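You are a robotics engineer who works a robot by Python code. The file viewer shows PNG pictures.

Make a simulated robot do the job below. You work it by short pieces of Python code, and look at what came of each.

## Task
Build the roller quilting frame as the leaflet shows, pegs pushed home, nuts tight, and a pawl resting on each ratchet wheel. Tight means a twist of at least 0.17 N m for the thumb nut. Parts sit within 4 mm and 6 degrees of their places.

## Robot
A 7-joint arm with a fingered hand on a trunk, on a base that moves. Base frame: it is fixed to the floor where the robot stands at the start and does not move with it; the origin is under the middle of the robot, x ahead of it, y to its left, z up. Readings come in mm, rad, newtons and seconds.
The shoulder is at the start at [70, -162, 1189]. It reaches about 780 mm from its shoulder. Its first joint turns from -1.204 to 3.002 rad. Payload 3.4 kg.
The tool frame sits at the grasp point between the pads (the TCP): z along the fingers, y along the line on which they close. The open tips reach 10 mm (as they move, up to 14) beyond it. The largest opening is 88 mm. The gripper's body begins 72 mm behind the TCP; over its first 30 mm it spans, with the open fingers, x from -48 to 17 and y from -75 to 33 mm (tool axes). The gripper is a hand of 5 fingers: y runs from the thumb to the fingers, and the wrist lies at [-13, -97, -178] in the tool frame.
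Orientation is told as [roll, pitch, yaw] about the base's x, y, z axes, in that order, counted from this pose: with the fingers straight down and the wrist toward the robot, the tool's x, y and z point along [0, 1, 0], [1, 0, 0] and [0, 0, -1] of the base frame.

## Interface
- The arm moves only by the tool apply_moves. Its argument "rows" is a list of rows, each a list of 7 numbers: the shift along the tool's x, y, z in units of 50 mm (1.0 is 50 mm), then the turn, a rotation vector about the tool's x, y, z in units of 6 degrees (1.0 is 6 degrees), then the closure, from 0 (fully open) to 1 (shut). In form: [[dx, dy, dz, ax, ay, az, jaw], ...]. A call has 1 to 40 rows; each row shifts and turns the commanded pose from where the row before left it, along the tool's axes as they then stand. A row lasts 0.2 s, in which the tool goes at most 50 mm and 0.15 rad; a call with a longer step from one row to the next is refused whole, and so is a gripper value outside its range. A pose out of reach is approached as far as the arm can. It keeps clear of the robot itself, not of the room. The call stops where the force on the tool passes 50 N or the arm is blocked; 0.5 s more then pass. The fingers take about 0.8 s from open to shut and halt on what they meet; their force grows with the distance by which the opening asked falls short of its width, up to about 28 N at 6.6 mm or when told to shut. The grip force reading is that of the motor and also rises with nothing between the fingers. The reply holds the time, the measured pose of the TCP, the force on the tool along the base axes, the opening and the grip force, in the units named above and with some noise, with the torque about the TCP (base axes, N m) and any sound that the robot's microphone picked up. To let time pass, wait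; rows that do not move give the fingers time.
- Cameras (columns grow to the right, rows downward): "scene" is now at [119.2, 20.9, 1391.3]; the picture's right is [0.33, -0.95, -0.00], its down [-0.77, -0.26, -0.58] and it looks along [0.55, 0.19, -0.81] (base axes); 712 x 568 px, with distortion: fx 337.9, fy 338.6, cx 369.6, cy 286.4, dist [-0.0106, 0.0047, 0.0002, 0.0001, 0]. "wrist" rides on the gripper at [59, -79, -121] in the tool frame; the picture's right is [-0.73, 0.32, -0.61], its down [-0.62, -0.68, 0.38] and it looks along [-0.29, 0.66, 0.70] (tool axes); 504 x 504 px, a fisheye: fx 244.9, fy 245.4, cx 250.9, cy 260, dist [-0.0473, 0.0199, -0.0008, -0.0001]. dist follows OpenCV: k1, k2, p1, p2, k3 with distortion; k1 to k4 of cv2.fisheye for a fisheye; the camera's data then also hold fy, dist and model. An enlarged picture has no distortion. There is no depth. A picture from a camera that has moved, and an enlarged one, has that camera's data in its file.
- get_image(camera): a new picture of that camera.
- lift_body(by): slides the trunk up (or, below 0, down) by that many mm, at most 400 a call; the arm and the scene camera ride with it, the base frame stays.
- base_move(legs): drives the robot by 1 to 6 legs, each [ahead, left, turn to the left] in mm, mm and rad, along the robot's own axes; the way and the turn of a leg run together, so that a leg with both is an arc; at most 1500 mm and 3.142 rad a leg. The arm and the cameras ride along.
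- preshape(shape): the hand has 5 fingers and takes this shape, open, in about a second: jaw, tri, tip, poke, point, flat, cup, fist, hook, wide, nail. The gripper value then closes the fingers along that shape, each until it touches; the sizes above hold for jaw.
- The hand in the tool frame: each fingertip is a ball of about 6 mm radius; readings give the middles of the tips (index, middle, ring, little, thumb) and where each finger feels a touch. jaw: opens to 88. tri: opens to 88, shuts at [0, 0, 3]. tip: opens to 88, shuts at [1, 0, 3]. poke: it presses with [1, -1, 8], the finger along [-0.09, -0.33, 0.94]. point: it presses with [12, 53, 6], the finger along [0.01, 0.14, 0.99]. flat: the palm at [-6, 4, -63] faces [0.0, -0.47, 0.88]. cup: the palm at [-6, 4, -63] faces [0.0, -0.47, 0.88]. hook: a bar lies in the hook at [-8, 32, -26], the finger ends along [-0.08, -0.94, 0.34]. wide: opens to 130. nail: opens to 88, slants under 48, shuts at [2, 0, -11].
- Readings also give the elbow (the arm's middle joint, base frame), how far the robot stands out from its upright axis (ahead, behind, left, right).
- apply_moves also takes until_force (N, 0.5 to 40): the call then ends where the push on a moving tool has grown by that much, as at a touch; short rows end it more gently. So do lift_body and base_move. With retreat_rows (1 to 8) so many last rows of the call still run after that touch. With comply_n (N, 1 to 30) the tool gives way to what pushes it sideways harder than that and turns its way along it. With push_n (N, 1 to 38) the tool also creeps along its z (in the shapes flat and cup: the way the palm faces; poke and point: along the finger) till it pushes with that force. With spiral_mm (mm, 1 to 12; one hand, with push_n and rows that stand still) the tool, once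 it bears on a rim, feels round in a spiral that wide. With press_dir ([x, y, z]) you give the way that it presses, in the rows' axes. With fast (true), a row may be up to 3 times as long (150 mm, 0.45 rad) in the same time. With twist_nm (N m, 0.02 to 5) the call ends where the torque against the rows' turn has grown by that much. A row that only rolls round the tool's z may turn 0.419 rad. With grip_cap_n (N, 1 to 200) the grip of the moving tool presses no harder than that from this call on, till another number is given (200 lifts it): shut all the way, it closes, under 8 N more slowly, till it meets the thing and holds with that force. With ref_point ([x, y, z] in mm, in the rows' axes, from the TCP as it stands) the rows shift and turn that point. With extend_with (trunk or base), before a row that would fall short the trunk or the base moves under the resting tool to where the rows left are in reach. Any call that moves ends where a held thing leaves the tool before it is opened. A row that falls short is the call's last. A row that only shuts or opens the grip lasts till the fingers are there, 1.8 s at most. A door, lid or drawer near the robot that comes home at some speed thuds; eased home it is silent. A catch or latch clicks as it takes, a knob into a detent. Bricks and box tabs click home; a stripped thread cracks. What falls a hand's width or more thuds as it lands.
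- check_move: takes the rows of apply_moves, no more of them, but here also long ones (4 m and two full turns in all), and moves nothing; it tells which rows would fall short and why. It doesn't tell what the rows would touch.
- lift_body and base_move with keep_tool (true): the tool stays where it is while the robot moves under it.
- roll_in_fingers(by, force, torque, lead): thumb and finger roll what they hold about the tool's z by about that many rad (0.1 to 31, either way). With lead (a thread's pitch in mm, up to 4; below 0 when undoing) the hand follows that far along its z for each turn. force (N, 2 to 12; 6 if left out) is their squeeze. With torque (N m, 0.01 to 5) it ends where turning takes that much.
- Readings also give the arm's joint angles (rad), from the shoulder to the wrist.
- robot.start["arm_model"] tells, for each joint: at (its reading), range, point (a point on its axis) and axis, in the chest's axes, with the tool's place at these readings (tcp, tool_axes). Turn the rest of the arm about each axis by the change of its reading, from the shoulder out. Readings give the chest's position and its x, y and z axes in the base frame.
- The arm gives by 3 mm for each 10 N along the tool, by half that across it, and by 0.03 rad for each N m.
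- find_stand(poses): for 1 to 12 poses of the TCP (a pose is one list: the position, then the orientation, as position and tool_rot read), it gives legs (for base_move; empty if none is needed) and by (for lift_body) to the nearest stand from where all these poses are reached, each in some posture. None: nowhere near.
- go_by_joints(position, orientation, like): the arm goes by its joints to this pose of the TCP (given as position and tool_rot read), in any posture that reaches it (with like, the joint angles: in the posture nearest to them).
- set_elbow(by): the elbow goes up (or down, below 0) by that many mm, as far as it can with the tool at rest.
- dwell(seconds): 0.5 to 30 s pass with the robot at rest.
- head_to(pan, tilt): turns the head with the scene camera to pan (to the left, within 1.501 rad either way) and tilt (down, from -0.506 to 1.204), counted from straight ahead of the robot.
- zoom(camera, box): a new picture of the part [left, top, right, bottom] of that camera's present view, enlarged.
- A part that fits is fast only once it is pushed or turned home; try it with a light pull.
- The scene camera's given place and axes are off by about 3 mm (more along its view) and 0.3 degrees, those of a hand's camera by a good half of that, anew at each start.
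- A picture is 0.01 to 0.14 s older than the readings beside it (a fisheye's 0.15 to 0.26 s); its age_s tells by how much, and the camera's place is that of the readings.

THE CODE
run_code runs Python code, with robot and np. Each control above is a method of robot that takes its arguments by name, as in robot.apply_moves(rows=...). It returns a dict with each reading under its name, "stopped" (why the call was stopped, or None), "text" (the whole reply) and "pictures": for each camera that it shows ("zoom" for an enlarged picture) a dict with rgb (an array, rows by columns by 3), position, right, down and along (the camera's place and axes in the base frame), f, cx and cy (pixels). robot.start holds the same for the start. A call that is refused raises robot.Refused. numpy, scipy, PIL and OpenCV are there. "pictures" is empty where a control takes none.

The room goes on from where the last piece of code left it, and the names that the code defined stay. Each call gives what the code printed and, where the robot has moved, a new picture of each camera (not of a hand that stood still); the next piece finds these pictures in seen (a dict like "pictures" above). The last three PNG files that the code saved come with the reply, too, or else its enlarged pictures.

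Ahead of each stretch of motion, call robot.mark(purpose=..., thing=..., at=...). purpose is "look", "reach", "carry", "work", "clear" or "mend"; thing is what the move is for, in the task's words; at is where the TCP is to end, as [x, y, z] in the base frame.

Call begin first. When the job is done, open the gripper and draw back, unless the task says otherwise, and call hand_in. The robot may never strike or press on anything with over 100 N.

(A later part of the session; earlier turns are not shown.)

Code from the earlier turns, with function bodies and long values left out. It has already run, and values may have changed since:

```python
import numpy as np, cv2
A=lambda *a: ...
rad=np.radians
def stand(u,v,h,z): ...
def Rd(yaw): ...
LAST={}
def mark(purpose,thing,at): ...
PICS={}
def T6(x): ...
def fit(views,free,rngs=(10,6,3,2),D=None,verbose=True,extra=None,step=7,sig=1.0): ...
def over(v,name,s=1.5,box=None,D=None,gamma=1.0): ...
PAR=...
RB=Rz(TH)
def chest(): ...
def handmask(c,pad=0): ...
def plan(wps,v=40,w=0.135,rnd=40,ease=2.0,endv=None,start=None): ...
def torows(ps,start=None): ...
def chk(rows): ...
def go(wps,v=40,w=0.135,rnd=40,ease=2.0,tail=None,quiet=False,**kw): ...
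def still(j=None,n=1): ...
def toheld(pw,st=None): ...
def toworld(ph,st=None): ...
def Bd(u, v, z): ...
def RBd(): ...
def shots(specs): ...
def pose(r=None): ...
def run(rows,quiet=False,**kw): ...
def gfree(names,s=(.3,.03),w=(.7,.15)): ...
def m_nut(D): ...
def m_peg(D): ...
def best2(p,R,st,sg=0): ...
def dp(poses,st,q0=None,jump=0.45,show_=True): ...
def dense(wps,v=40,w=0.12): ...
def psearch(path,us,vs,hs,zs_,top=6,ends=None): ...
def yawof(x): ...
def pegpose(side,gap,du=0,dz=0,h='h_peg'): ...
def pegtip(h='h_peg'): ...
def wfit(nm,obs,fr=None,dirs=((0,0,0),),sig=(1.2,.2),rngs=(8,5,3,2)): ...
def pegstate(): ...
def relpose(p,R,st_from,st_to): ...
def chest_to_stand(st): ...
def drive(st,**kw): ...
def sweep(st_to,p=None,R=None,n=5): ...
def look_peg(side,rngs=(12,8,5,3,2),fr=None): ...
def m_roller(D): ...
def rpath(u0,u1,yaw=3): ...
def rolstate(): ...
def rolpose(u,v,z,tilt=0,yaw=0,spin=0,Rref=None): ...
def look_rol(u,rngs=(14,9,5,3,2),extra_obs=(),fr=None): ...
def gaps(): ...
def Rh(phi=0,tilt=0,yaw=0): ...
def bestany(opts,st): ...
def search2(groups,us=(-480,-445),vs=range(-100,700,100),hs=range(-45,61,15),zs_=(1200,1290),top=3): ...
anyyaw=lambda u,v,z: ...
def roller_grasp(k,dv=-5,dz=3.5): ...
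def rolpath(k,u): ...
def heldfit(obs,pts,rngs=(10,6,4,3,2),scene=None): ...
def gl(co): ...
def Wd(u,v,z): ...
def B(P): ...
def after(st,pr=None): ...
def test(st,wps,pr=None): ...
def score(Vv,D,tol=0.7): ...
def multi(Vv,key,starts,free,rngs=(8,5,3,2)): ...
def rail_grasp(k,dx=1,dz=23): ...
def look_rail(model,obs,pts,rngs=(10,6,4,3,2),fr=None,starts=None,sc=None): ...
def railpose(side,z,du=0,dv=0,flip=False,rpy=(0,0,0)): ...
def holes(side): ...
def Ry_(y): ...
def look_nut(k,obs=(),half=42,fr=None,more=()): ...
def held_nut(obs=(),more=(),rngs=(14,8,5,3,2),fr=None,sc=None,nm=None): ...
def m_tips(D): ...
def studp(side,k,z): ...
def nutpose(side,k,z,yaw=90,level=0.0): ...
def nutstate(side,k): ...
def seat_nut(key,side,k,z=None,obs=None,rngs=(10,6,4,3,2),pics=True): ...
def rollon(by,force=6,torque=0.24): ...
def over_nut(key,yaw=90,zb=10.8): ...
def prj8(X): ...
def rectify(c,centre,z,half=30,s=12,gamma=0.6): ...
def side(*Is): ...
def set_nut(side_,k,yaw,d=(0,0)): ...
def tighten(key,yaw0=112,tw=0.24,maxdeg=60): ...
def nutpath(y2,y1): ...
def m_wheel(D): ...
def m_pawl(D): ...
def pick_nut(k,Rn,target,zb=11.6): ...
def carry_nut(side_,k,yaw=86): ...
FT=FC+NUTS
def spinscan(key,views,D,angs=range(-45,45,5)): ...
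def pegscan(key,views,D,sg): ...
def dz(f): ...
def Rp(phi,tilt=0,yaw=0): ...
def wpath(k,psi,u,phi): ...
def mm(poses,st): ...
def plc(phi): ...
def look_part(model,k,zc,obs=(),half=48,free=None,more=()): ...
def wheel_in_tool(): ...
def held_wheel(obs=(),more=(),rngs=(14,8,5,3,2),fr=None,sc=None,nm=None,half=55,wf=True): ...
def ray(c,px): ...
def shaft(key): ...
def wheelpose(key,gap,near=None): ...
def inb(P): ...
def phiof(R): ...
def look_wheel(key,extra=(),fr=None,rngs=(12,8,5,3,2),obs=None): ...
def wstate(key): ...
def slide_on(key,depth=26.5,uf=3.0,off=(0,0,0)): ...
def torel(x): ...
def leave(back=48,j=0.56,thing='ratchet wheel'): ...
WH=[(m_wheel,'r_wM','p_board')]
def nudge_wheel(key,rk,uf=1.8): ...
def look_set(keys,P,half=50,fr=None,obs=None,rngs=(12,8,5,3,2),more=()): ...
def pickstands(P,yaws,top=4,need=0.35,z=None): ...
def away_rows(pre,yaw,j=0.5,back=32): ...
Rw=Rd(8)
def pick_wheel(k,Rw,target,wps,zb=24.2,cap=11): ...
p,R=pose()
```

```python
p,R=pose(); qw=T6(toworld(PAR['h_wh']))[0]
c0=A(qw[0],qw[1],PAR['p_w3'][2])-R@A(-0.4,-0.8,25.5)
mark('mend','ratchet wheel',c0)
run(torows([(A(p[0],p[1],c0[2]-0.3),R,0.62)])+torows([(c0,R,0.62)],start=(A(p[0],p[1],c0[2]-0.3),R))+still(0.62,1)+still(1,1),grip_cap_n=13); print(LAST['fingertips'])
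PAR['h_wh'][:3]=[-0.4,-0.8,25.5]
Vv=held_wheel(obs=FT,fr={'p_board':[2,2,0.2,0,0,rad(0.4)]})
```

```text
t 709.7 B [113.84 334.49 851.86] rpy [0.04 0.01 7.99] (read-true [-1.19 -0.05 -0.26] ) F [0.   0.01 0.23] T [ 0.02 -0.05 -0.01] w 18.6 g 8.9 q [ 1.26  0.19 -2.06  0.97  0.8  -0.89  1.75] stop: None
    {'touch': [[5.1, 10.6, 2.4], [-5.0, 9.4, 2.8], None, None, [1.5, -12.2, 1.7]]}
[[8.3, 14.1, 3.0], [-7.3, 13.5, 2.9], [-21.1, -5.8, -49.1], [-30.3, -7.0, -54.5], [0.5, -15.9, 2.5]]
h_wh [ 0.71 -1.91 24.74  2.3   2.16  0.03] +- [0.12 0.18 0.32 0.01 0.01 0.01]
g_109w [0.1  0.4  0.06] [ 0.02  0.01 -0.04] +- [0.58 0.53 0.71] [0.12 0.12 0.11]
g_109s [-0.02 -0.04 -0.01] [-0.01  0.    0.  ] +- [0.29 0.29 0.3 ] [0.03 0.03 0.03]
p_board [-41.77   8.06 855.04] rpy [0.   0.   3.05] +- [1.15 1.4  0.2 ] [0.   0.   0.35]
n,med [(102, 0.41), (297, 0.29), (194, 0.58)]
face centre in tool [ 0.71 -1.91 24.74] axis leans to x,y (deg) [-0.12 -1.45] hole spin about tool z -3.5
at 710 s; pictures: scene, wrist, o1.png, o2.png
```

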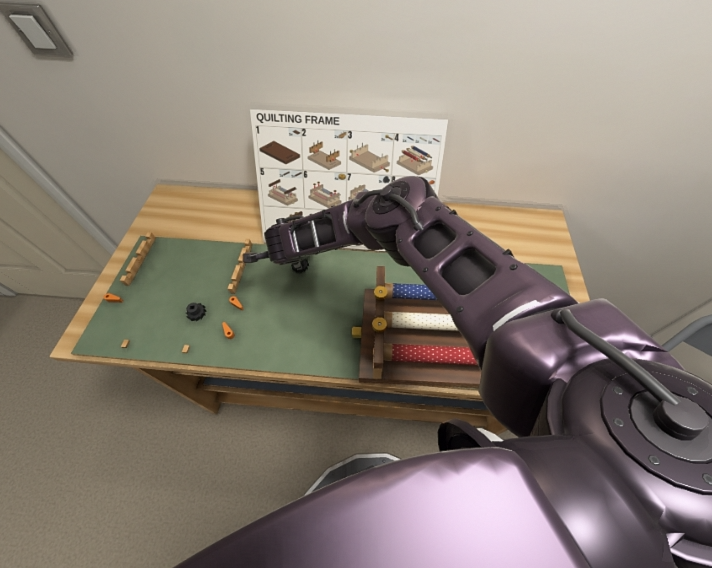

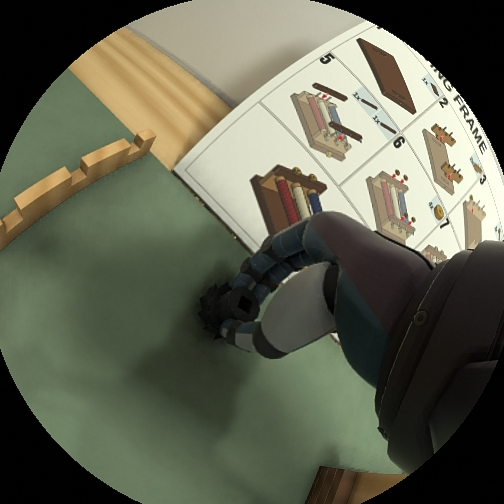

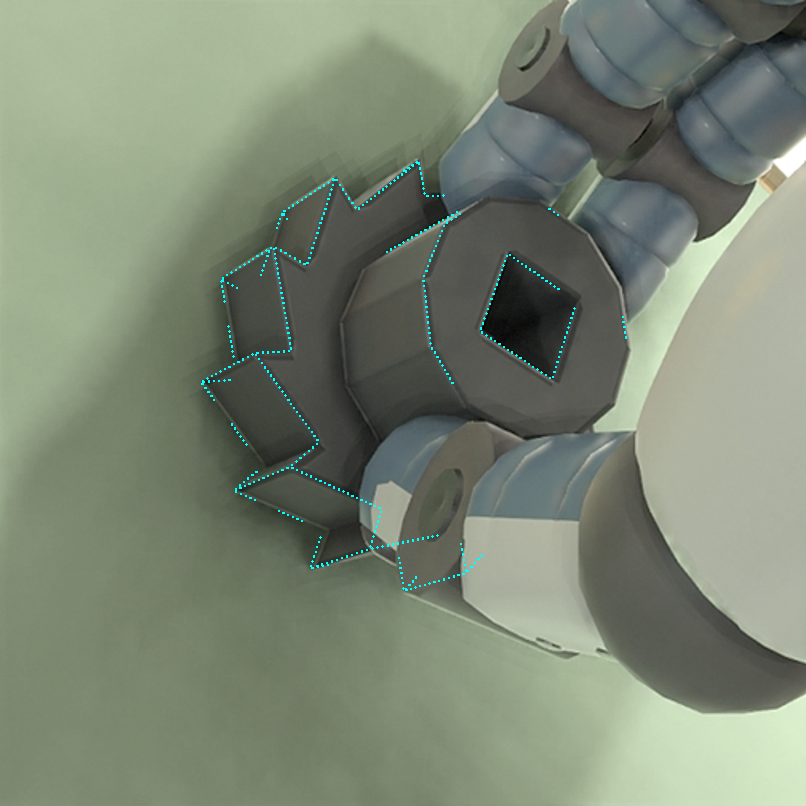

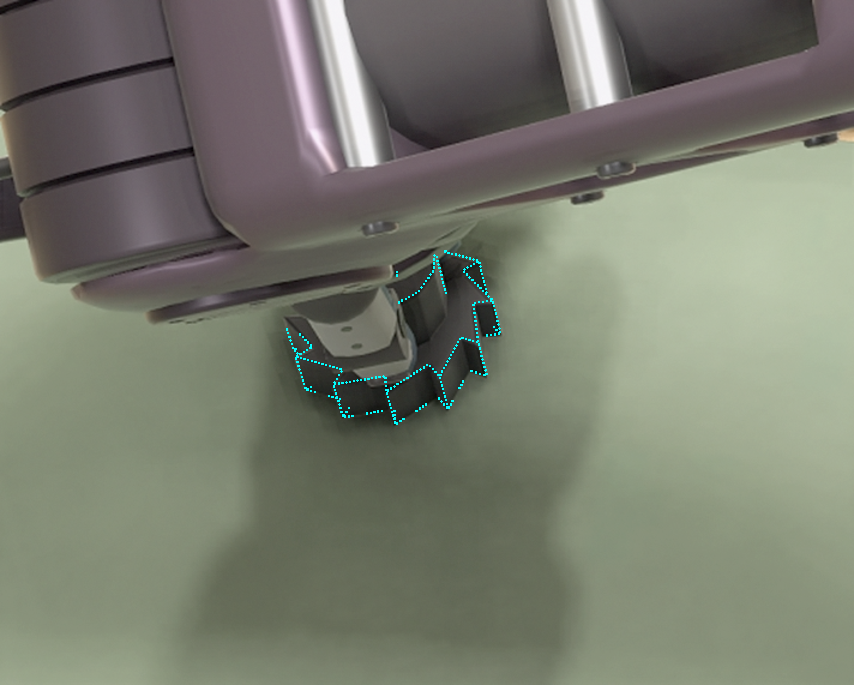

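```python
def carry_up(thing,target,wps,up=50):
    p,R=pose()
    mark('carry',thing,target)
    rows=torows(plan([(p+A(0,0,up),R,1)]+wps,40,0.12,30,3))
    t=chk(rows)
    if not t.startswith('every row'): print(t); return False
    run(rows); print(LAST['fingertips'])
    tc=LAST.get('touch')
    return bool(tc and tc[4] is not None and (tc[0] is not None or tc[1] is not None))
if carry_up('ratchet wheel',Bd(66.6,-159,50),[(Wd(-20,300,1020),Rd(22),1)]):
    S_=stand(-472,-90,0,chest()[3])
    path=[(Bd(60,-215,150),Rp(-86,35)),(Bd(66,-222,50.2),Rp(-86)),(Bd(66,-159,50.2),Rp(-86))]
    t=test(S_,path); print(sweep(S_),t[:200])
    if t.startswith('every row'):
        drive(S_)
        nm=shots([('scene',Bd(0,0,40),120),('scene',Bd(0,-150,45),58),('wrist',None,0)])
        for k in nm: handmask(PICS[k],2)
        Vv=[(PICS[k],FT+WH) for k in nm]
        fit(Vv,{'p_board':[4,4,0.3,0,0,rad(1)],**gfree(nm,w=(1,0.12))},rngs=(14,8,5,3,2),step=6)
        over(Vv[1],'o2',s=1.3)
```

```text
t 712.2 B [ -20.68  299.21 1019.22] rpy [ 0.13  0.14 21.89] (read-true [-0.27 -1.17 -0.42] ) F [-0.68  0.15 -0.1 ] T [0.01 0.03 0.01] w 17.8 g 13.1 q [ 1.74  0.43 -2.12  2.03  0.83 -1.26  1.99] stop: None
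    {'touch': [[4.3, 11.3, 3.1], [-6.7, 8.4, 2.8], None, None, [0.1, -12.0, 2.3]]}
[[6.8, 13.5, 3.1], [-8.1, 12.0, 2.9], [-21.4, -3.5, -55.4], [-30.3, -4.7, -58.9], [0.5, -15.9, 2.5]]
[([-458.0, 92.0], [-21.0, 299.0, 1019.0]), ([-453.0, 56.0], [4.0, 216.0, 1019.0]), ([-452.0, 19.0], [19.0, 130.0, 1019.0]), ([-455.0, -18.0], [25.0, 43.0, 1019.0]), ([-462.0, -55.0], [22.0, -44.0, 1019.0]), ([-472.0, -90.0], [10.0, -130.0, 1019.0])] every row is in reach
fingertips at the last pose, as now bent (base frame): [[547.0, 383.0, 911.0], [545.0, 381.0, 896.0], [574.0, 328.0, 885.0], [577.0, 325.0, 875.0], [526.0, 361.0, 906.0]]
t 714.5 B [   9.08 -132.86 1019.1 ] rpy [-0.03 -0.15 -7.85] (read-true [-0.31  0.72 -0.6 ] ) F [ 0.07 -0.63 -0.2 ] T [-0.03 -0.01 -0.03] w 17.7 g 12.4 q [ 1.74  0.43 -2.12  2.04  0.82 -1.27  1.99] stop: None
    {'touch': [[4.8, 11.6, 2.6], [-6.4, 9.1, 2.5], None, None, [-1.2, -12.7, 1.4]]}
stand [-473.33  -92.02 1288.  ] -0.1
p_board [-42.4    6.89 855.29] rpy [0.   0.   2.99] +- [0.4  0.39 0.24] [0.   0.   0.04]
g_110s [-0.05 -0.04 -0.25] [-0.05  0.01  0.  ] +- [0.29 0.29 0.24] [0.02 0.03 0.03]
g_110w [0.6 0.5 0.1] [-0.   -0.02 -0.05] +- [0.46 0.46 0.57] [0.11 0.11 0.08]
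n,med [(1010, 0.48), (794, 0.53), (406, 0.32)]
at 714 s; pictures: scene, wrist, o2.png
```

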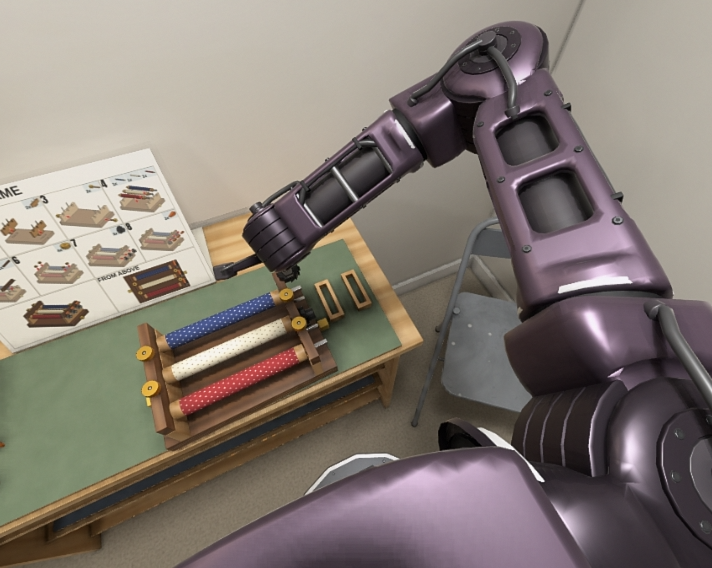

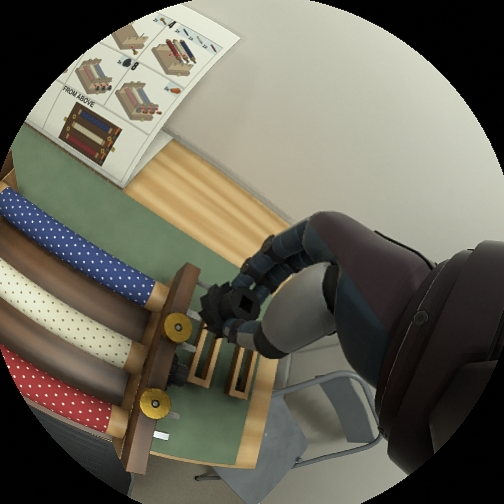

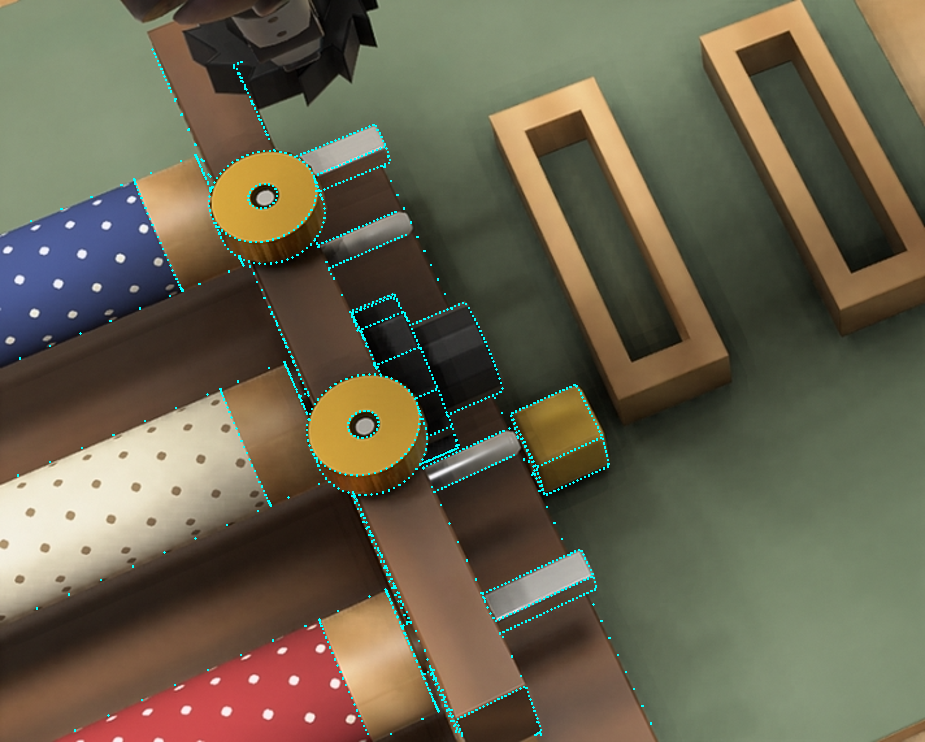

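```python
def to_hover(ph,Rq,chkz=0.7):
    b=inb(ph)
    wps=[(Bd(b[0]*0.8+6,-215,155),Rp(phiof(Rq),35),1),(ph+A(0,0,35)+RBd()@A(0,-6,0),Rq,1),(ph,Rq,1)]
    ps=plan(wps,40,0.125,[50,20],3)
    print([inb(q_).round(0).tolist() for q_,_,_ in ps])
    rows=torows(ps)+still(1,2)
    t=chk(rows+[[0,0,chkz,0,0,0,1]]*2); print(len(rows),t[:100])
    if t.startswith('every row'):
        run(rows); print(LAST['elbow'],LAST['fingertips']); return True
    return False
ph,Rq=wheelpose('r_red',34); print(inb(ph),phiof(Rq),inb(shaft('r_red')[0]))
mark('carry','ratchet wheel',wheelpose('r_red',-25)[0])
if to_hover(ph,Rq):
    Vv,nm=look_wheel('r_red',obs=FT+WH)
```

```text
[ -64.26 -217.29   49.5 ] -86.80745234138939 [ -65.5  -158.5    50.33]
[[42.0, -144.0, 164.0], [36.0, -149.0, 163.0], [27.0, -156.0, 162.0], [16.0, -165.0, 161.0], [5.0, -174.0, 160.0], [-6.0, -183.0, 159.0], [-16.0, -191.0, 157.0], [-26.0, -199.0, 154.0], [-34.0, -205.0, 150.0], [-42.0, -211.0, 144.0], [-49.0, -216.0, 134.0], [-54.0, -219.0, 122.0], [-58.0, -220.0, 108.0], [-61.0, -222.0, 95.0], [-63.0, -222.0, 86.0], [-64.0, -220.0, 66.0], [-64.0, -218.0, 54.0], [-64.0, -217.0, 49.0]]
20 every row is in reach
fingertips at the last pose, as now bent (base frame): [[543.0, -73.0, 910.0],
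t 719.3 B [ -95.82 -212.98  904.79] rpy [89.99  3.32  1.26] (read-true [ 0.3  -0.27  0.31] ) F [-0.03  0.1  -0.34] T [ 0.01 -0.   -0.03] w 16.8 g 12.9 q [-0.01  0.8  -0.7   1.44 -0.12  0.73  2.29] stop: None
    {'touch': [[5.3, 11.0, 2.8], [-6.3, 8.8, 2.6], None, None, [-0.5, -12.0, 2.4]]}
[313.2, -451.5, 1058.4] [[7.4, 12.6, 3.3], [-8.1, 12.0, 2.9], [-20.9, -2.7, -55.0], [-30.3, -4.7, -58.9], [-1.2, -15.5, 2.3]]
h_wh [ 1.01 -1.46 24.15  2.31  2.15  0.01] +- [0.07 0.09 0.15 0.   0.   0.  ]
p_board [-42.12   7.54 855.3 ] rpy [0.   0.   3.01] +- [0.35 0.36 0.18] [0.   0.   0.04]
r_red [-65.49   1.3   50.14   0.    -0.     0.  ] +- [0.06 0.06 0.08 0.   0.01 0.  ]
g_111w [ 0.69 -1.7  -1.18] [-0.1   0.01 -0.16] +- [0.34 0.39 0.2 ] [0.04 0.04 0.05]
g_111s [-0.07  0.09  0.07] [0.01 0.01 0.01] +- [0.28 0.28 0.24] [0.02 0.02 0.03]
n,med [(676, 0.54), (815, 0.53), (734, 0.36), (1335, 0.42), (1066, 0.36)]
face centre in tool [ 1.01 -1.46 24.15] axis leans to x,y (deg) [ 0.47 -1.07] hole spin about tool z -4.0
face - tip (u,v,z) [ -0.07 -36.38  -0.78] axis leans u,z (deg) [0.87 0.42] spin wheel - shaft -0.6
at 719 s; pictures: scene, wrist, o1.png, o2.png
```

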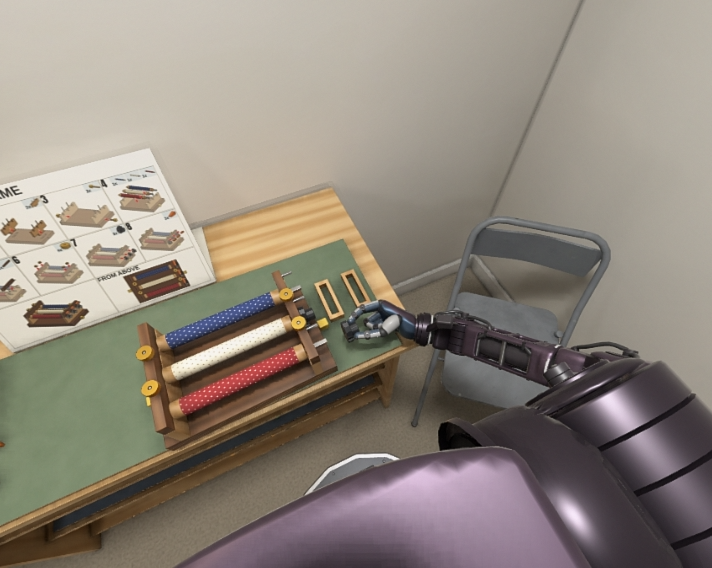

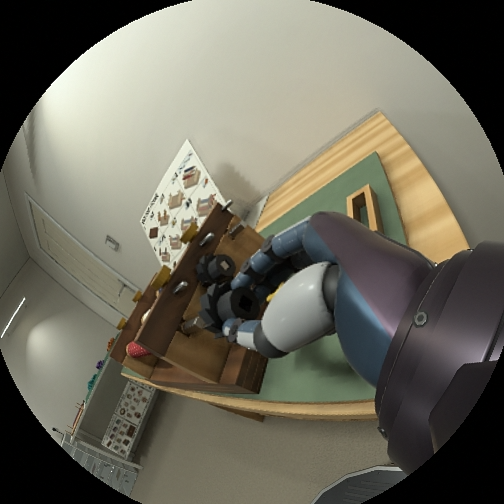

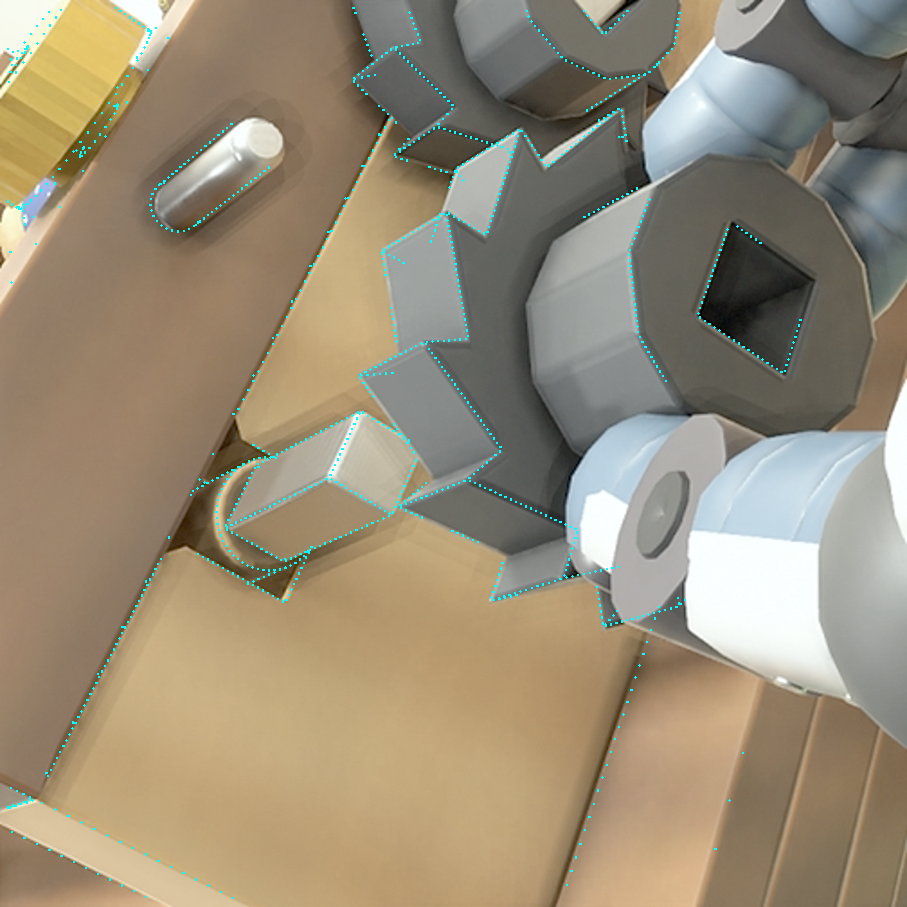

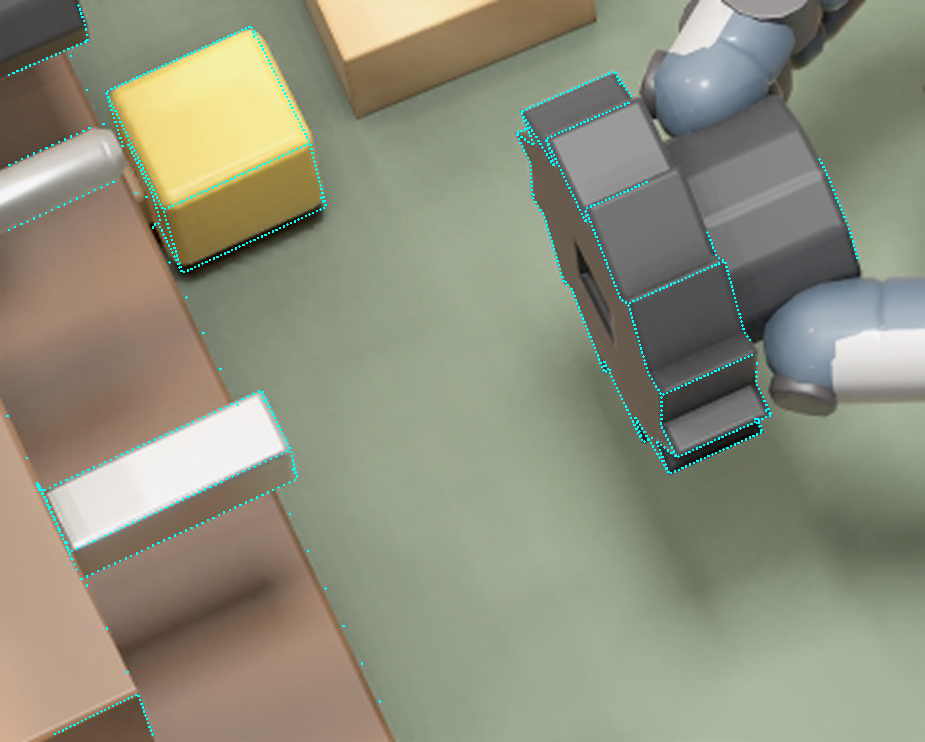

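```python
def put_wheel(key,obs,depth=25.6):
    ph,Rq=wheelpose(key,3.5,near=pose()[1])
    go([(ph-RBd()@A(0,12,0),Rq,1),(ph,Rq,1)],v=12,rnd=6,tail=still(1,2))
    Vv,nm=look_wheel(key,fr={key:[0.2,0.5,0.15,0,rad(1),0]},rngs=(8,5,3,2),obs=obs)
    d,sp=wstate(key)
    if np.hypot(d[0],d[2])>1.5 or abs(sp)>3 or d[1]>-1.5: print('look first'); return
    mark('work','ratchet wheel',wheelpose(key,-24.8)[0])
    r=slide_on(key,depth)
    return look_wheel(key,fr={key:[0.2,0.7,0.15,0,rad(3),0]},rngs=(10,6,4,3,2),obs=obs)
res=put_wheel('r_red',FT+WH)
print(inb(T6(toworld(PAR['h_wh']))[0]))
```

```text
t 720.9 B [ -96.79 -181.66  904.82] rpy [89.51  3.87  1.97] (read-true [-0.39  1.41  1.78] ) F [ 0.02  0.69 -0.16] T [-0.01  0.01  0.02] w 16.4 g 9.1 q [ 0.01  0.76 -0.74  1.5  -0.14  0.64  2.28] stop: None
    {'touch': [[5.4, 11.1, 3.4], [-6.0, 9.0, 3.4], None, None, [-0.9, -12.2, 2.5]]}
h_wh [ 1.44 -1.29 24.42  2.28  2.16  0.01] +- [0.07 0.09 0.15 0.   0.   0.  ]
p_board [-41.95   7.34 855.28] rpy [0.   0.   2.96] +- [0.34 0.36 0.18] [0.   0.   0.04]
r_red [-65.46   1.19  50.16   0.    -0.     0.  ] +- [0.06 0.05 0.09 0.   0.01 0.  ]
g_112w [ 0.37 -0.47 -0.73] [ 0.13 -0.24  0.  ] +- [0.33 0.38 0.19] [0.03 0.04 0.05]
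g_112s [-0.05  0.06  0.11] [-0.01  0.    0.  ] +- [0.28 0.28 0.24] [0.02 0.02 0.03]
n,med [(695, 0.42), (596, 0.53), (1028, 0.45), (1342, 0.42), (1097, 0.38)]
face centre in tool [ 1.44 -1.29 24.42] axis leans to x,y (deg) [-0.31 -0.13] hole spin about tool z -3.0
face - tip (u,v,z) [ 0.39 -3.26 -0.03] axis leans u,z (deg) [ 0.81 -0.73] spin wheel - shaft 0.7
face - tip (u,v,z) [ 0.39 -3.26 -0.03] axis leans u,z (deg) [ 0.81 -0.73] spin wheel - shaft 0.7
face - tip (u,v,z) [ 0.39 -3.26 -0.03] axis leans u,z (deg) [ 0.81 -0.73] spin wheel - shaft 0.7
t 724.1 B [ -98.19 -152.83  903.83] rpy [90.27  3.02  2.89] (read-true [-0.79  2.13 -0.53] ) F [ 1.49 -1.14  0.4 ] T [-0.01 -0.03  0.01] w 16.6 g 8.7 q [ 0.03  0.72 -0.77  1.51 -0.16  0.6   2.27] stop: None
    {'touch': [[5.7, 10.4, 3.1], [-5.9, 9.4, 3.1], None, None, [0.4, -12.2, 2.2]]}
face - tip (u,v,z) [-0.14 26.12  0.  ] axis leans u,z (deg) [-0.06 -0.04] spin wheel - shaft 0.1
h_wh [ 1.4  -1.3  24.67  2.27  2.17  0.01] +- [0.07 0.09 0.17 0.   0.   0.  ]
p_board [-42.08   7.34 855.29] rpy [0.   0.   2.97] +- [0.35 0.36 0.18] [0.   0.   0.04]
r_red [-65.29   1.27  50.23   0.    -0.     0.  ] +- [0.12 0.04 0.14 0.   0.05 0.  ]
g_113w [ 0.94 -1.23 -0.58] [-0.26  0.28  0.08] +- [0.34 0.39 0.19] [0.03 0.04 0.05]
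g_113s [-0.07  0.11  0.05] [-0. -0.  0.] +- [0.28 0.28 0.24] [0.02 0.02 0.03]
n,med [(726, 0.45), (447, 0.51), (832, 0.5), (1208, 0.42), (949, 0.45)]
face centre in tool [ 1.4  -1.3  24.67] axis leans to x,y (deg) [-0.16 -0.11] hole spin about tool z -2.4
face - tip (u,v,z) [ 0.33 24.87 -0.75] axis leans u,z (deg) [-0.1  -0.06] spin wheel - shaft 1.1
[ -64.97 -133.81   49.48]
at 724 s; pictures: scene, wrist, o1.png, o2.png
```

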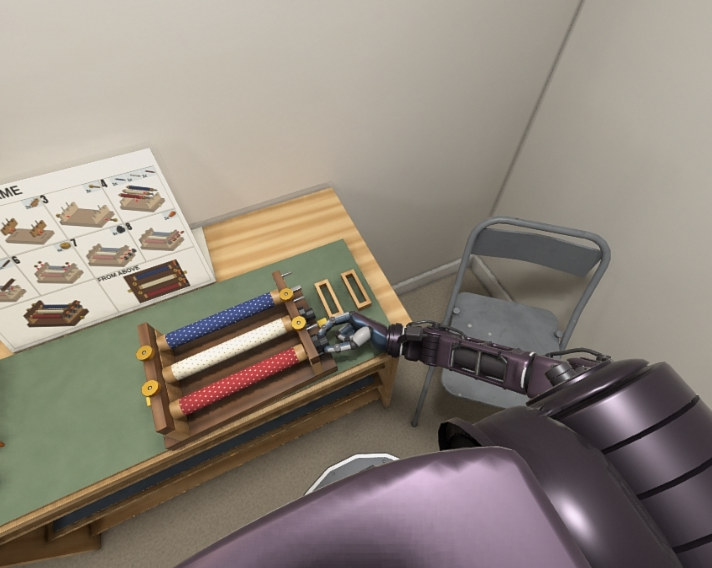

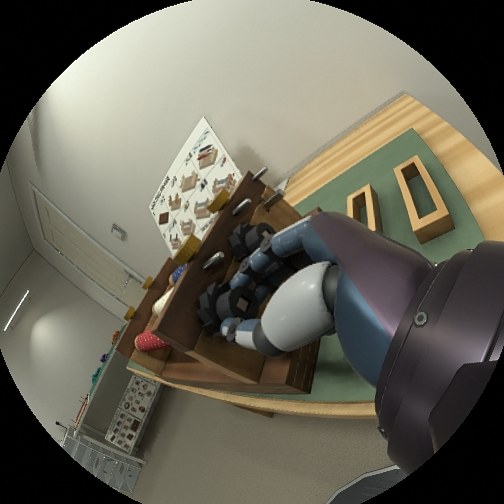

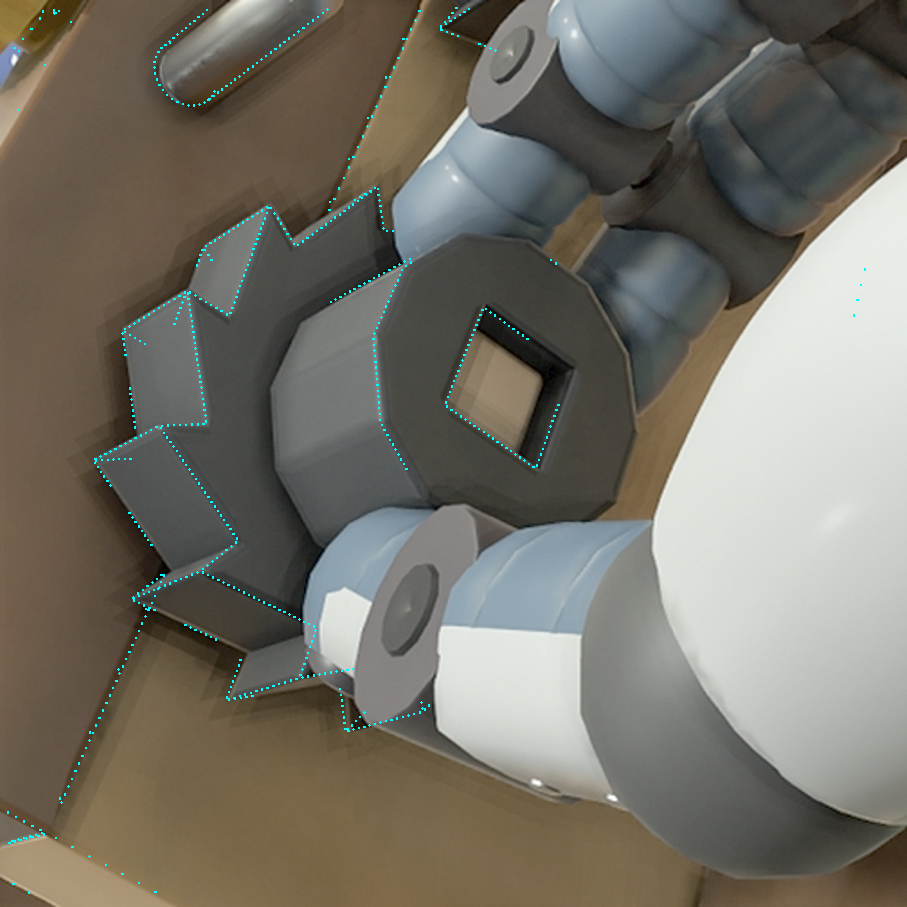

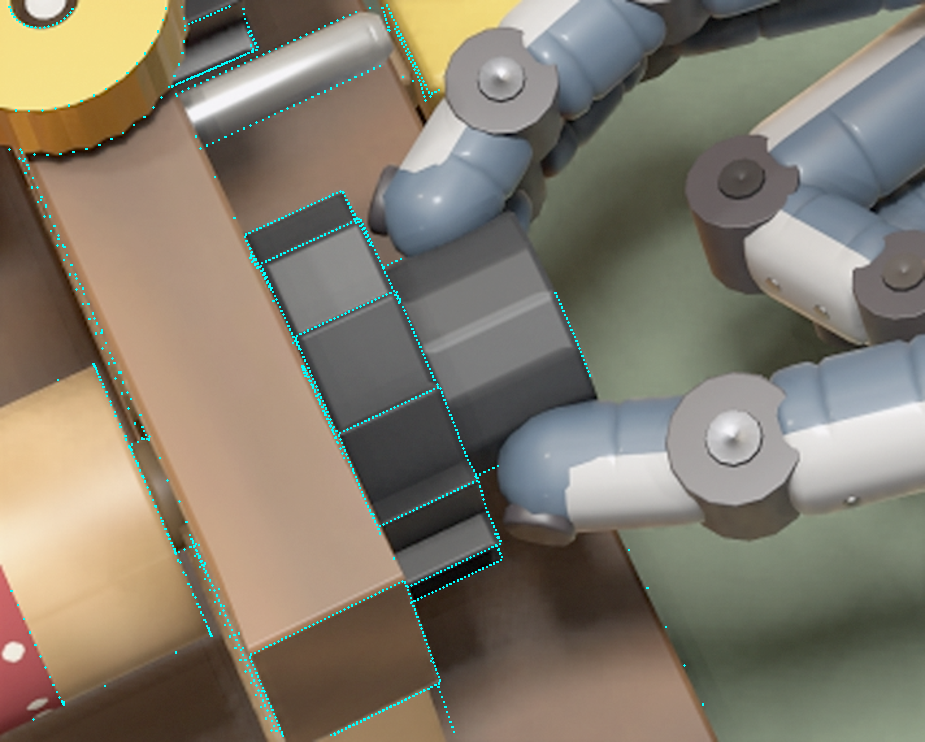

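```python
PAR['r_wN']=torel(toworld(PAR['h_wh'])); WH.append((m_wheel,'r_wN','p_board'))
mark('clear','ratchet wheel',pose()[0]-RBd()@A(0,32,0))
run(still(1,2)+still(0.58,1),grip_cap_n=2.5); print(LAST['fingertips'])
Vv,nm=look_set(['r_wN'],Bd(-65,-150,50))
```

```text
t 726.0 B [ -97.66 -150.65  903.91] rpy [90.12  3.39  3.11] (read-true [0.54 0.05 0.19] ) F [-0.03 -0.35  0.19] T [ 0.   -0.03  0.  ] w 36.1 g 0.0 q [ 0.04  0.72 -0.77  1.51 -0.16  0.6   2.27] stop: None
[[7.5, 24.2, 3.6], [-7.1, 24.6, 3.8], [-20.9, -5.6, -48.1], [-31.3, -6.9, -53.8], [-0.2, -24.7, 3.2]]
p_board [-42.07   7.56 855.26] rpy [0.   0.   3.01] +- [0.35 0.36 0.18] [0.   0.   0.04]
g_114w [ 1.09 -1.91 -0.51] [-0.06 -0.01 -0.02] +- [0.34 0.38 0.19] [0.03 0.04 0.05]
g_114s [-0.09  0.15  0.09] [ 0.   -0.    0.01] +- [0.28 0.28 0.24] [0.02 0.02 0.03]
r_wN [ -65.11 -133.88   49.69    1.57    0.01    0.01] +- [0.05 0.05 0.06 0.   0.   0.  ]
n,med [(730, 0.44), (518, 0.54), (776, 0.55), (1171, 0.44), (947, 0.35)]
at 726 s; pictures: scene, wrist, o1.png, o2.png
```

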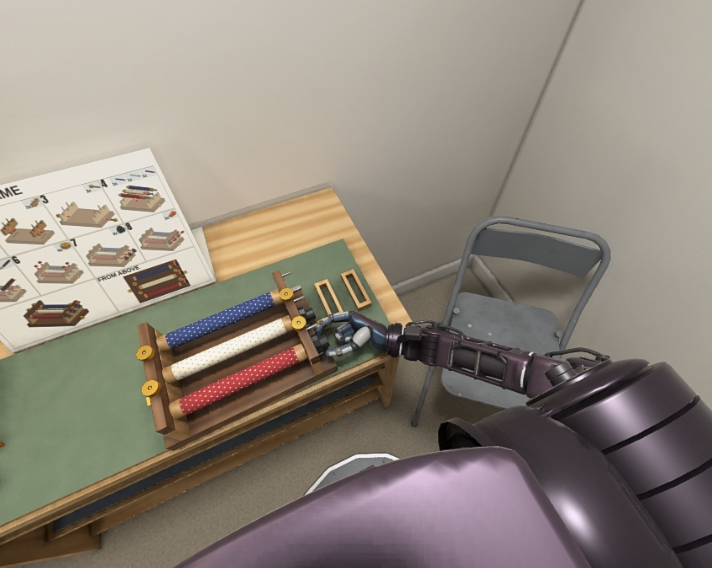

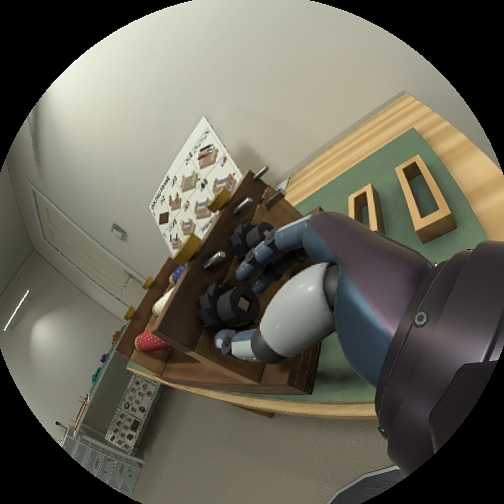

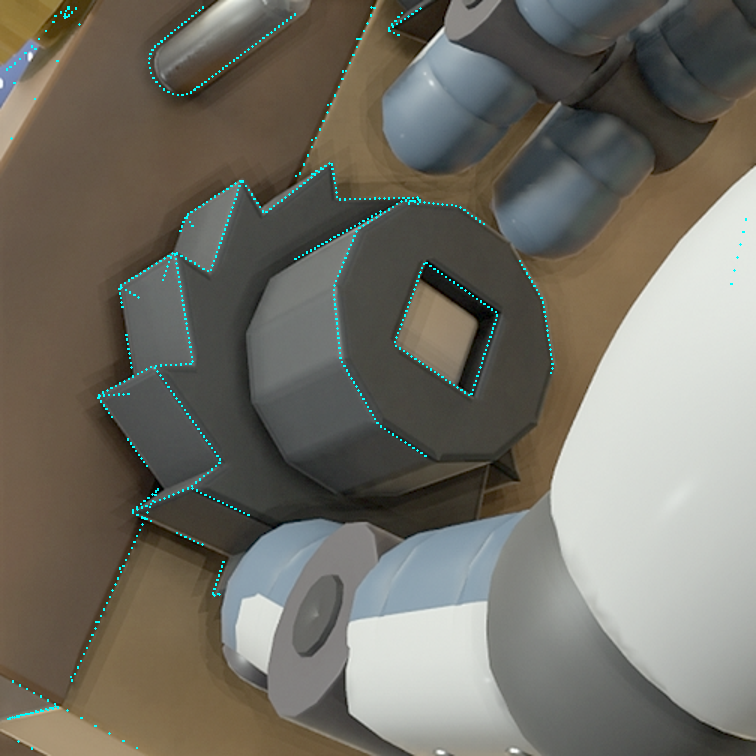

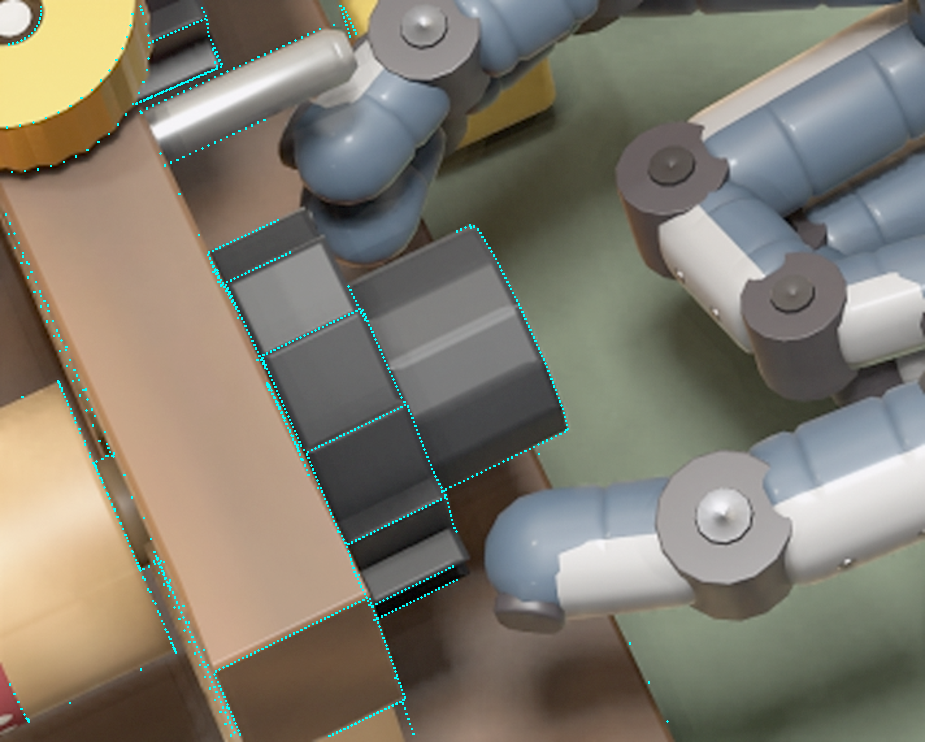

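```python
pw=PAR['p_w2'][:3].copy()
for y in (12.6,48.6,78.6,102.6):
    print(y,[(st,round(float(mm([(pw+A(0,0,25.5),Rd(y)),(pw+A(0,0,90),Rd(y))],(*st,1288))),2)) for st in [(-460,100,48),(-460,150,40),(-460,180,30),(-460,210,25),(-460,270,20),(-500,150,40),(-500,210,30)]])
print(robot.start['arm_model'] if 0 else [j['range'] for j in robot.start['arm_model']['joints']] if 'joints' in robot.start['arm_model'] else robot.start['arm_model'].keys())
```

```text
12.6 [((-460, 100, 48), 0.29), ((-460, 150, 40), 0.3), ((-460, 180, 30), 0.25), ((-460, 210, 25), 0.24), ((-460, 270, 20), 0.26), ((-500, 150, 40), 0.34), ((-500, 210, 30), 0.32)]
48.6 [((-460, 100, 48), 0.54), ((-460, 150, 40), 0.54), ((-460, 180, 30), 0.49), ((-460, 210, 25), 0.48), ((-460, 270, 20), 0.51), ((-500, 150, 40), 0.6), ((-500, 210, 30), 0.58)]
78.6 [((-460, 100, 48), 0.69), ((-460, 150, 40), 0.68), ((-460, 180, 30), 0.54), ((-460, 210, 25), 0.53), ((-460, 270, 20), 0.62), ((-500, 150, 40), 0.65), ((-500, 210, 30), 0.62)]
102.6 [((-460, 100, 48), 0.61), ((-460, 150, 40), 0.62), ((-460, 180, 30), 0.46), ((-460, 210, 25), 0.45), ((-460, 270, 20), 0.56), ((-500, 150, 40), 0.46), ((-500, 210, 30), 0.52)]
dict_keys(['at', 'range', 'point', 'axis', 'slides', 'tcp', 'tool_axes'])
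at 726 s; pictures: none, as the robot has not moved
```

```python
print(np.round(robot.start['arm_model']['range'],2))
pre=Wd(10,-125,1020)
ps,rows=away_rows(pre,-15)
print([inb(q_).round(0).tolist() for q_,_,_ in ps])
t=chk(rows); print(len(rows),t[:100])
if t.startswith('every row'):
    mark('reach','ratchet wheel',pw+A(0,0,25.5))
    run(rows); print(LAST['elbow'])
    for st in [(-470,100,48),(-470,150,40),(-480,180,35),(-490,150,42)]:
        S_=stand(*st,chest()[3])
        print(st,sweep(S_)[2:],test(S_,[(pw+A(0,0,68),Rd(12.6)),(pw+A(0,0,24),Rd(12.6)),(pw+A(0,0,74),Rd(12.6)),(Wd(-70,440,1020),Rd(30))])[:100])
```

```text
[[-1.15  2.97]
 [-0.4   2.57]
 [-2.57  2.57]
 [ 0.03  2.51]
 [-2.86  2.86]
 [-1.41  1.41]
 [-3.    3.  ]]
[[-63.0, -164.0, 49.0], [-63.0, -185.0, 52.0], [-58.0, -194.0, 66.0], [-50.0, -201.0, 87.0], [-43.0, -208.0, 107.0], [-35.0, -211.0, 126.0], [-25.0, -209.0, 140.0], [-17.0, -205.0, 147.0], [-9.0, -198.0, 152.0], [-0.0, -189.0, 155.0], [9.0, -178.0, 157.0], [18.0, -167.0, 159.0], [27.0, -156.0, 161.0], [35.0, -147.0, 163.0], [40.0, -141.0, 164.0], [44.0, -137.0, 164.0], [45.0, -135.0, 165.0]]
17 every row is in reach
fingertips at the last pose, as now bent (base frame): [[653.0, -32.0, 1018.0]
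t 730.4 B [   9.2  -124.98 1020.99] rpy [  0.37  -0.05 -14.82] (read-true [-0.63  0.45  0.01] ) F [-0.28 -0.35 -0.8 ] T [-0.03  0.02 -0.01] w 42.8 g 0.0 q [ 1.84  0.31 -2.22  2.01  0.92 -1.24  2.18] stop: None
[555.2, -261.1, 1352.3]
(-470, 100, 48) [([-453.0, -15.0], [15.0, 111.0, 1021.0]), ([-452.0, 24.0], [-12.0, 227.0, 1021.0]), ([-458.0, 63.0], [-58.0, 336.0, 1021.0]), ([-470.0, 100.0], [-121.0, 437.0, 1021.0])] every row is in reach
fingertips at the last pose, as now bent (base frame): [[701.0, -61.0, 1018.0]
(-470, 150, 40) [([-452.0, 5.0], [22.0, 105.0, 1021.0]), ([-451.0, 54.0], [4.0, 219.0, 1021.0]), ([-457.0, 103.0], [-29.0, 330.0, 1021.0]), ([-470.0, 150.0], [-78.0, 435.0, 1021.0])] every row is in reach
fingertips at the last pose, as now bent (base frame): [[666.0, -29.0, 1018.0]
(-480, 180, 35) [([-457.0, 18.0], [21.0, 101.0, 1021.0]), ([-458.0, 73.0], [6.0, 214.0, 1021.0]), ([-466.0, 127.0], [-23.0, 324.0, 1021.0]), ([-480.0, 180.0], [-64.0, 429.0, 1021.0])] every row is in reach
fingertips at the last pose, as now bent (base frame): [[655.0, -16.0, 1018.0]
(-490, 150, 42) [([-459.0, 7.0], [14.0, 113.0, 1021.0]), ([-462.0, 56.0], [-10.0, 231.0, 1021.0]), ([-473.0, 104.0], [-51.0, 343.0, 1021.0]), ([-490.0, 150.0], [-108.0, 448.0, 1021.0])] every row is in reach
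fingertips at the last pose, as now bent (base frame): [[686.0, -57.0, 1018.0]
at 730 s; pictures: scene, wrist
```

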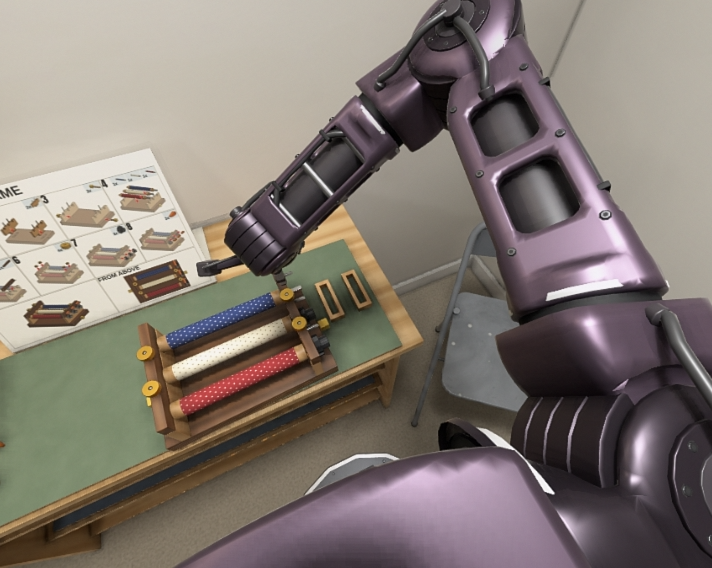

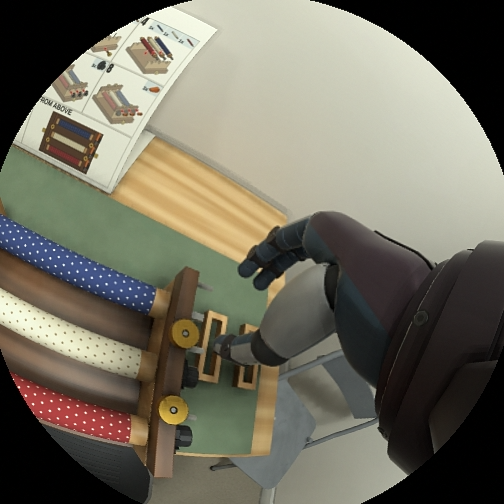

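```python
S_=stand(-470,150,40,chest()[3])
drive(S_)
Rw=Rd(11.6)
hov=pw+A(0,0,25.5+40)
rows=torows(plan([(hov+RB@A(-5,-10,50),Rw,0.5),(hov,Rw,0.5)],40,0.12,35))+still(0.5,2)
t=chk(rows+[[0,0,0.8,0,0,0,0.5]]); print(t[:60])
if t.startswith('every row'):
    run(rows)
    Vv=look_part(m_wheel,'p_w2',13,obs=[(m_pawl,'p_a1'),(m_pawl,'p_a2'),(m_pawl,'p_a3')],free={'p_w2':[3,3,0.2,0,0,rad(3)],'p_a1':[2,2,0.2,0,0,rad(1)],'p_a2':[2,2,0.2,0,0,rad(1)],'p_a3':[2,2,0.2,0,0,rad(1)]})
```

```text
t 733.1 B [ -81.22  438.29 1022.05] rpy [ 0.51 -0.04 25.67] (read-true [-0.42 -0.17 -0.15] ) F [-0.63 -0.07  0.3 ] T [-0.   -0.01  0.  ] w 42.8 g 0.1 q [ 1.84  0.31 -2.22  2.01  0.92 -1.24  2.18] stop: None
stand [-468.97  150.74 1288.7 ] 40.4
every row is in reach
fingertips at the last pose, as now be
t 734.9 B [-36.69 536.48 891.57] rpy [ 0.06 -0.1  11.73] (read-true [-0.35  0.54 -0.07] ) F [ 0.36 -0.04  0.21] T [ 0.01 -0.02  0.  ] w 42.9 g 0.1 q [ 1.36  0.   -2.11  1.09  0.91 -1.15  1.99] stop: None
p_w2 [-36.15 535.32 826.34] rpy [ 0.    0.   18.47] +- [0.46 0.48 0.19] [0.   0.   0.15]
g_115w [-0.03  1.17 -1.05] [ 0.01 -0.   -0.01] +- [0.48 0.49 0.35] [0.1  0.11 0.11]
g_115s [ 0.   -0.12 -0.02] [-0.02 -0.   -0.  ] +- [0.29 0.29 0.29] [0.03 0.03 0.03]
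p_a1 [-21.44 744.77 826.26] rpy [  0.    0.  -95.2] +- [0.78 1.24 0.2 ] [0.   0.   0.95]
p_a2 [  0.   461.92 826.31] rpy [   0.      0.   -125.41] +- [2.  2.  0.2] [0. 0. 1.]
p_a3 [-81.05 444.01 826.29] rpy [ 0.    0.   40.01] +- [0.46 0.49 0.19] [0.   0.   0.43]
n,med [(121, 0.34), (341, 0.46), (413, 0.37)]
tcp [-36.48 537.64 890.52] part B [-36.15 535.32 826.34] yaw 18.46965208639023 in tool [-2.4  -0.27 64.17]
at 735 s; pictures: scene, wrist, o1.png, o2.png
```

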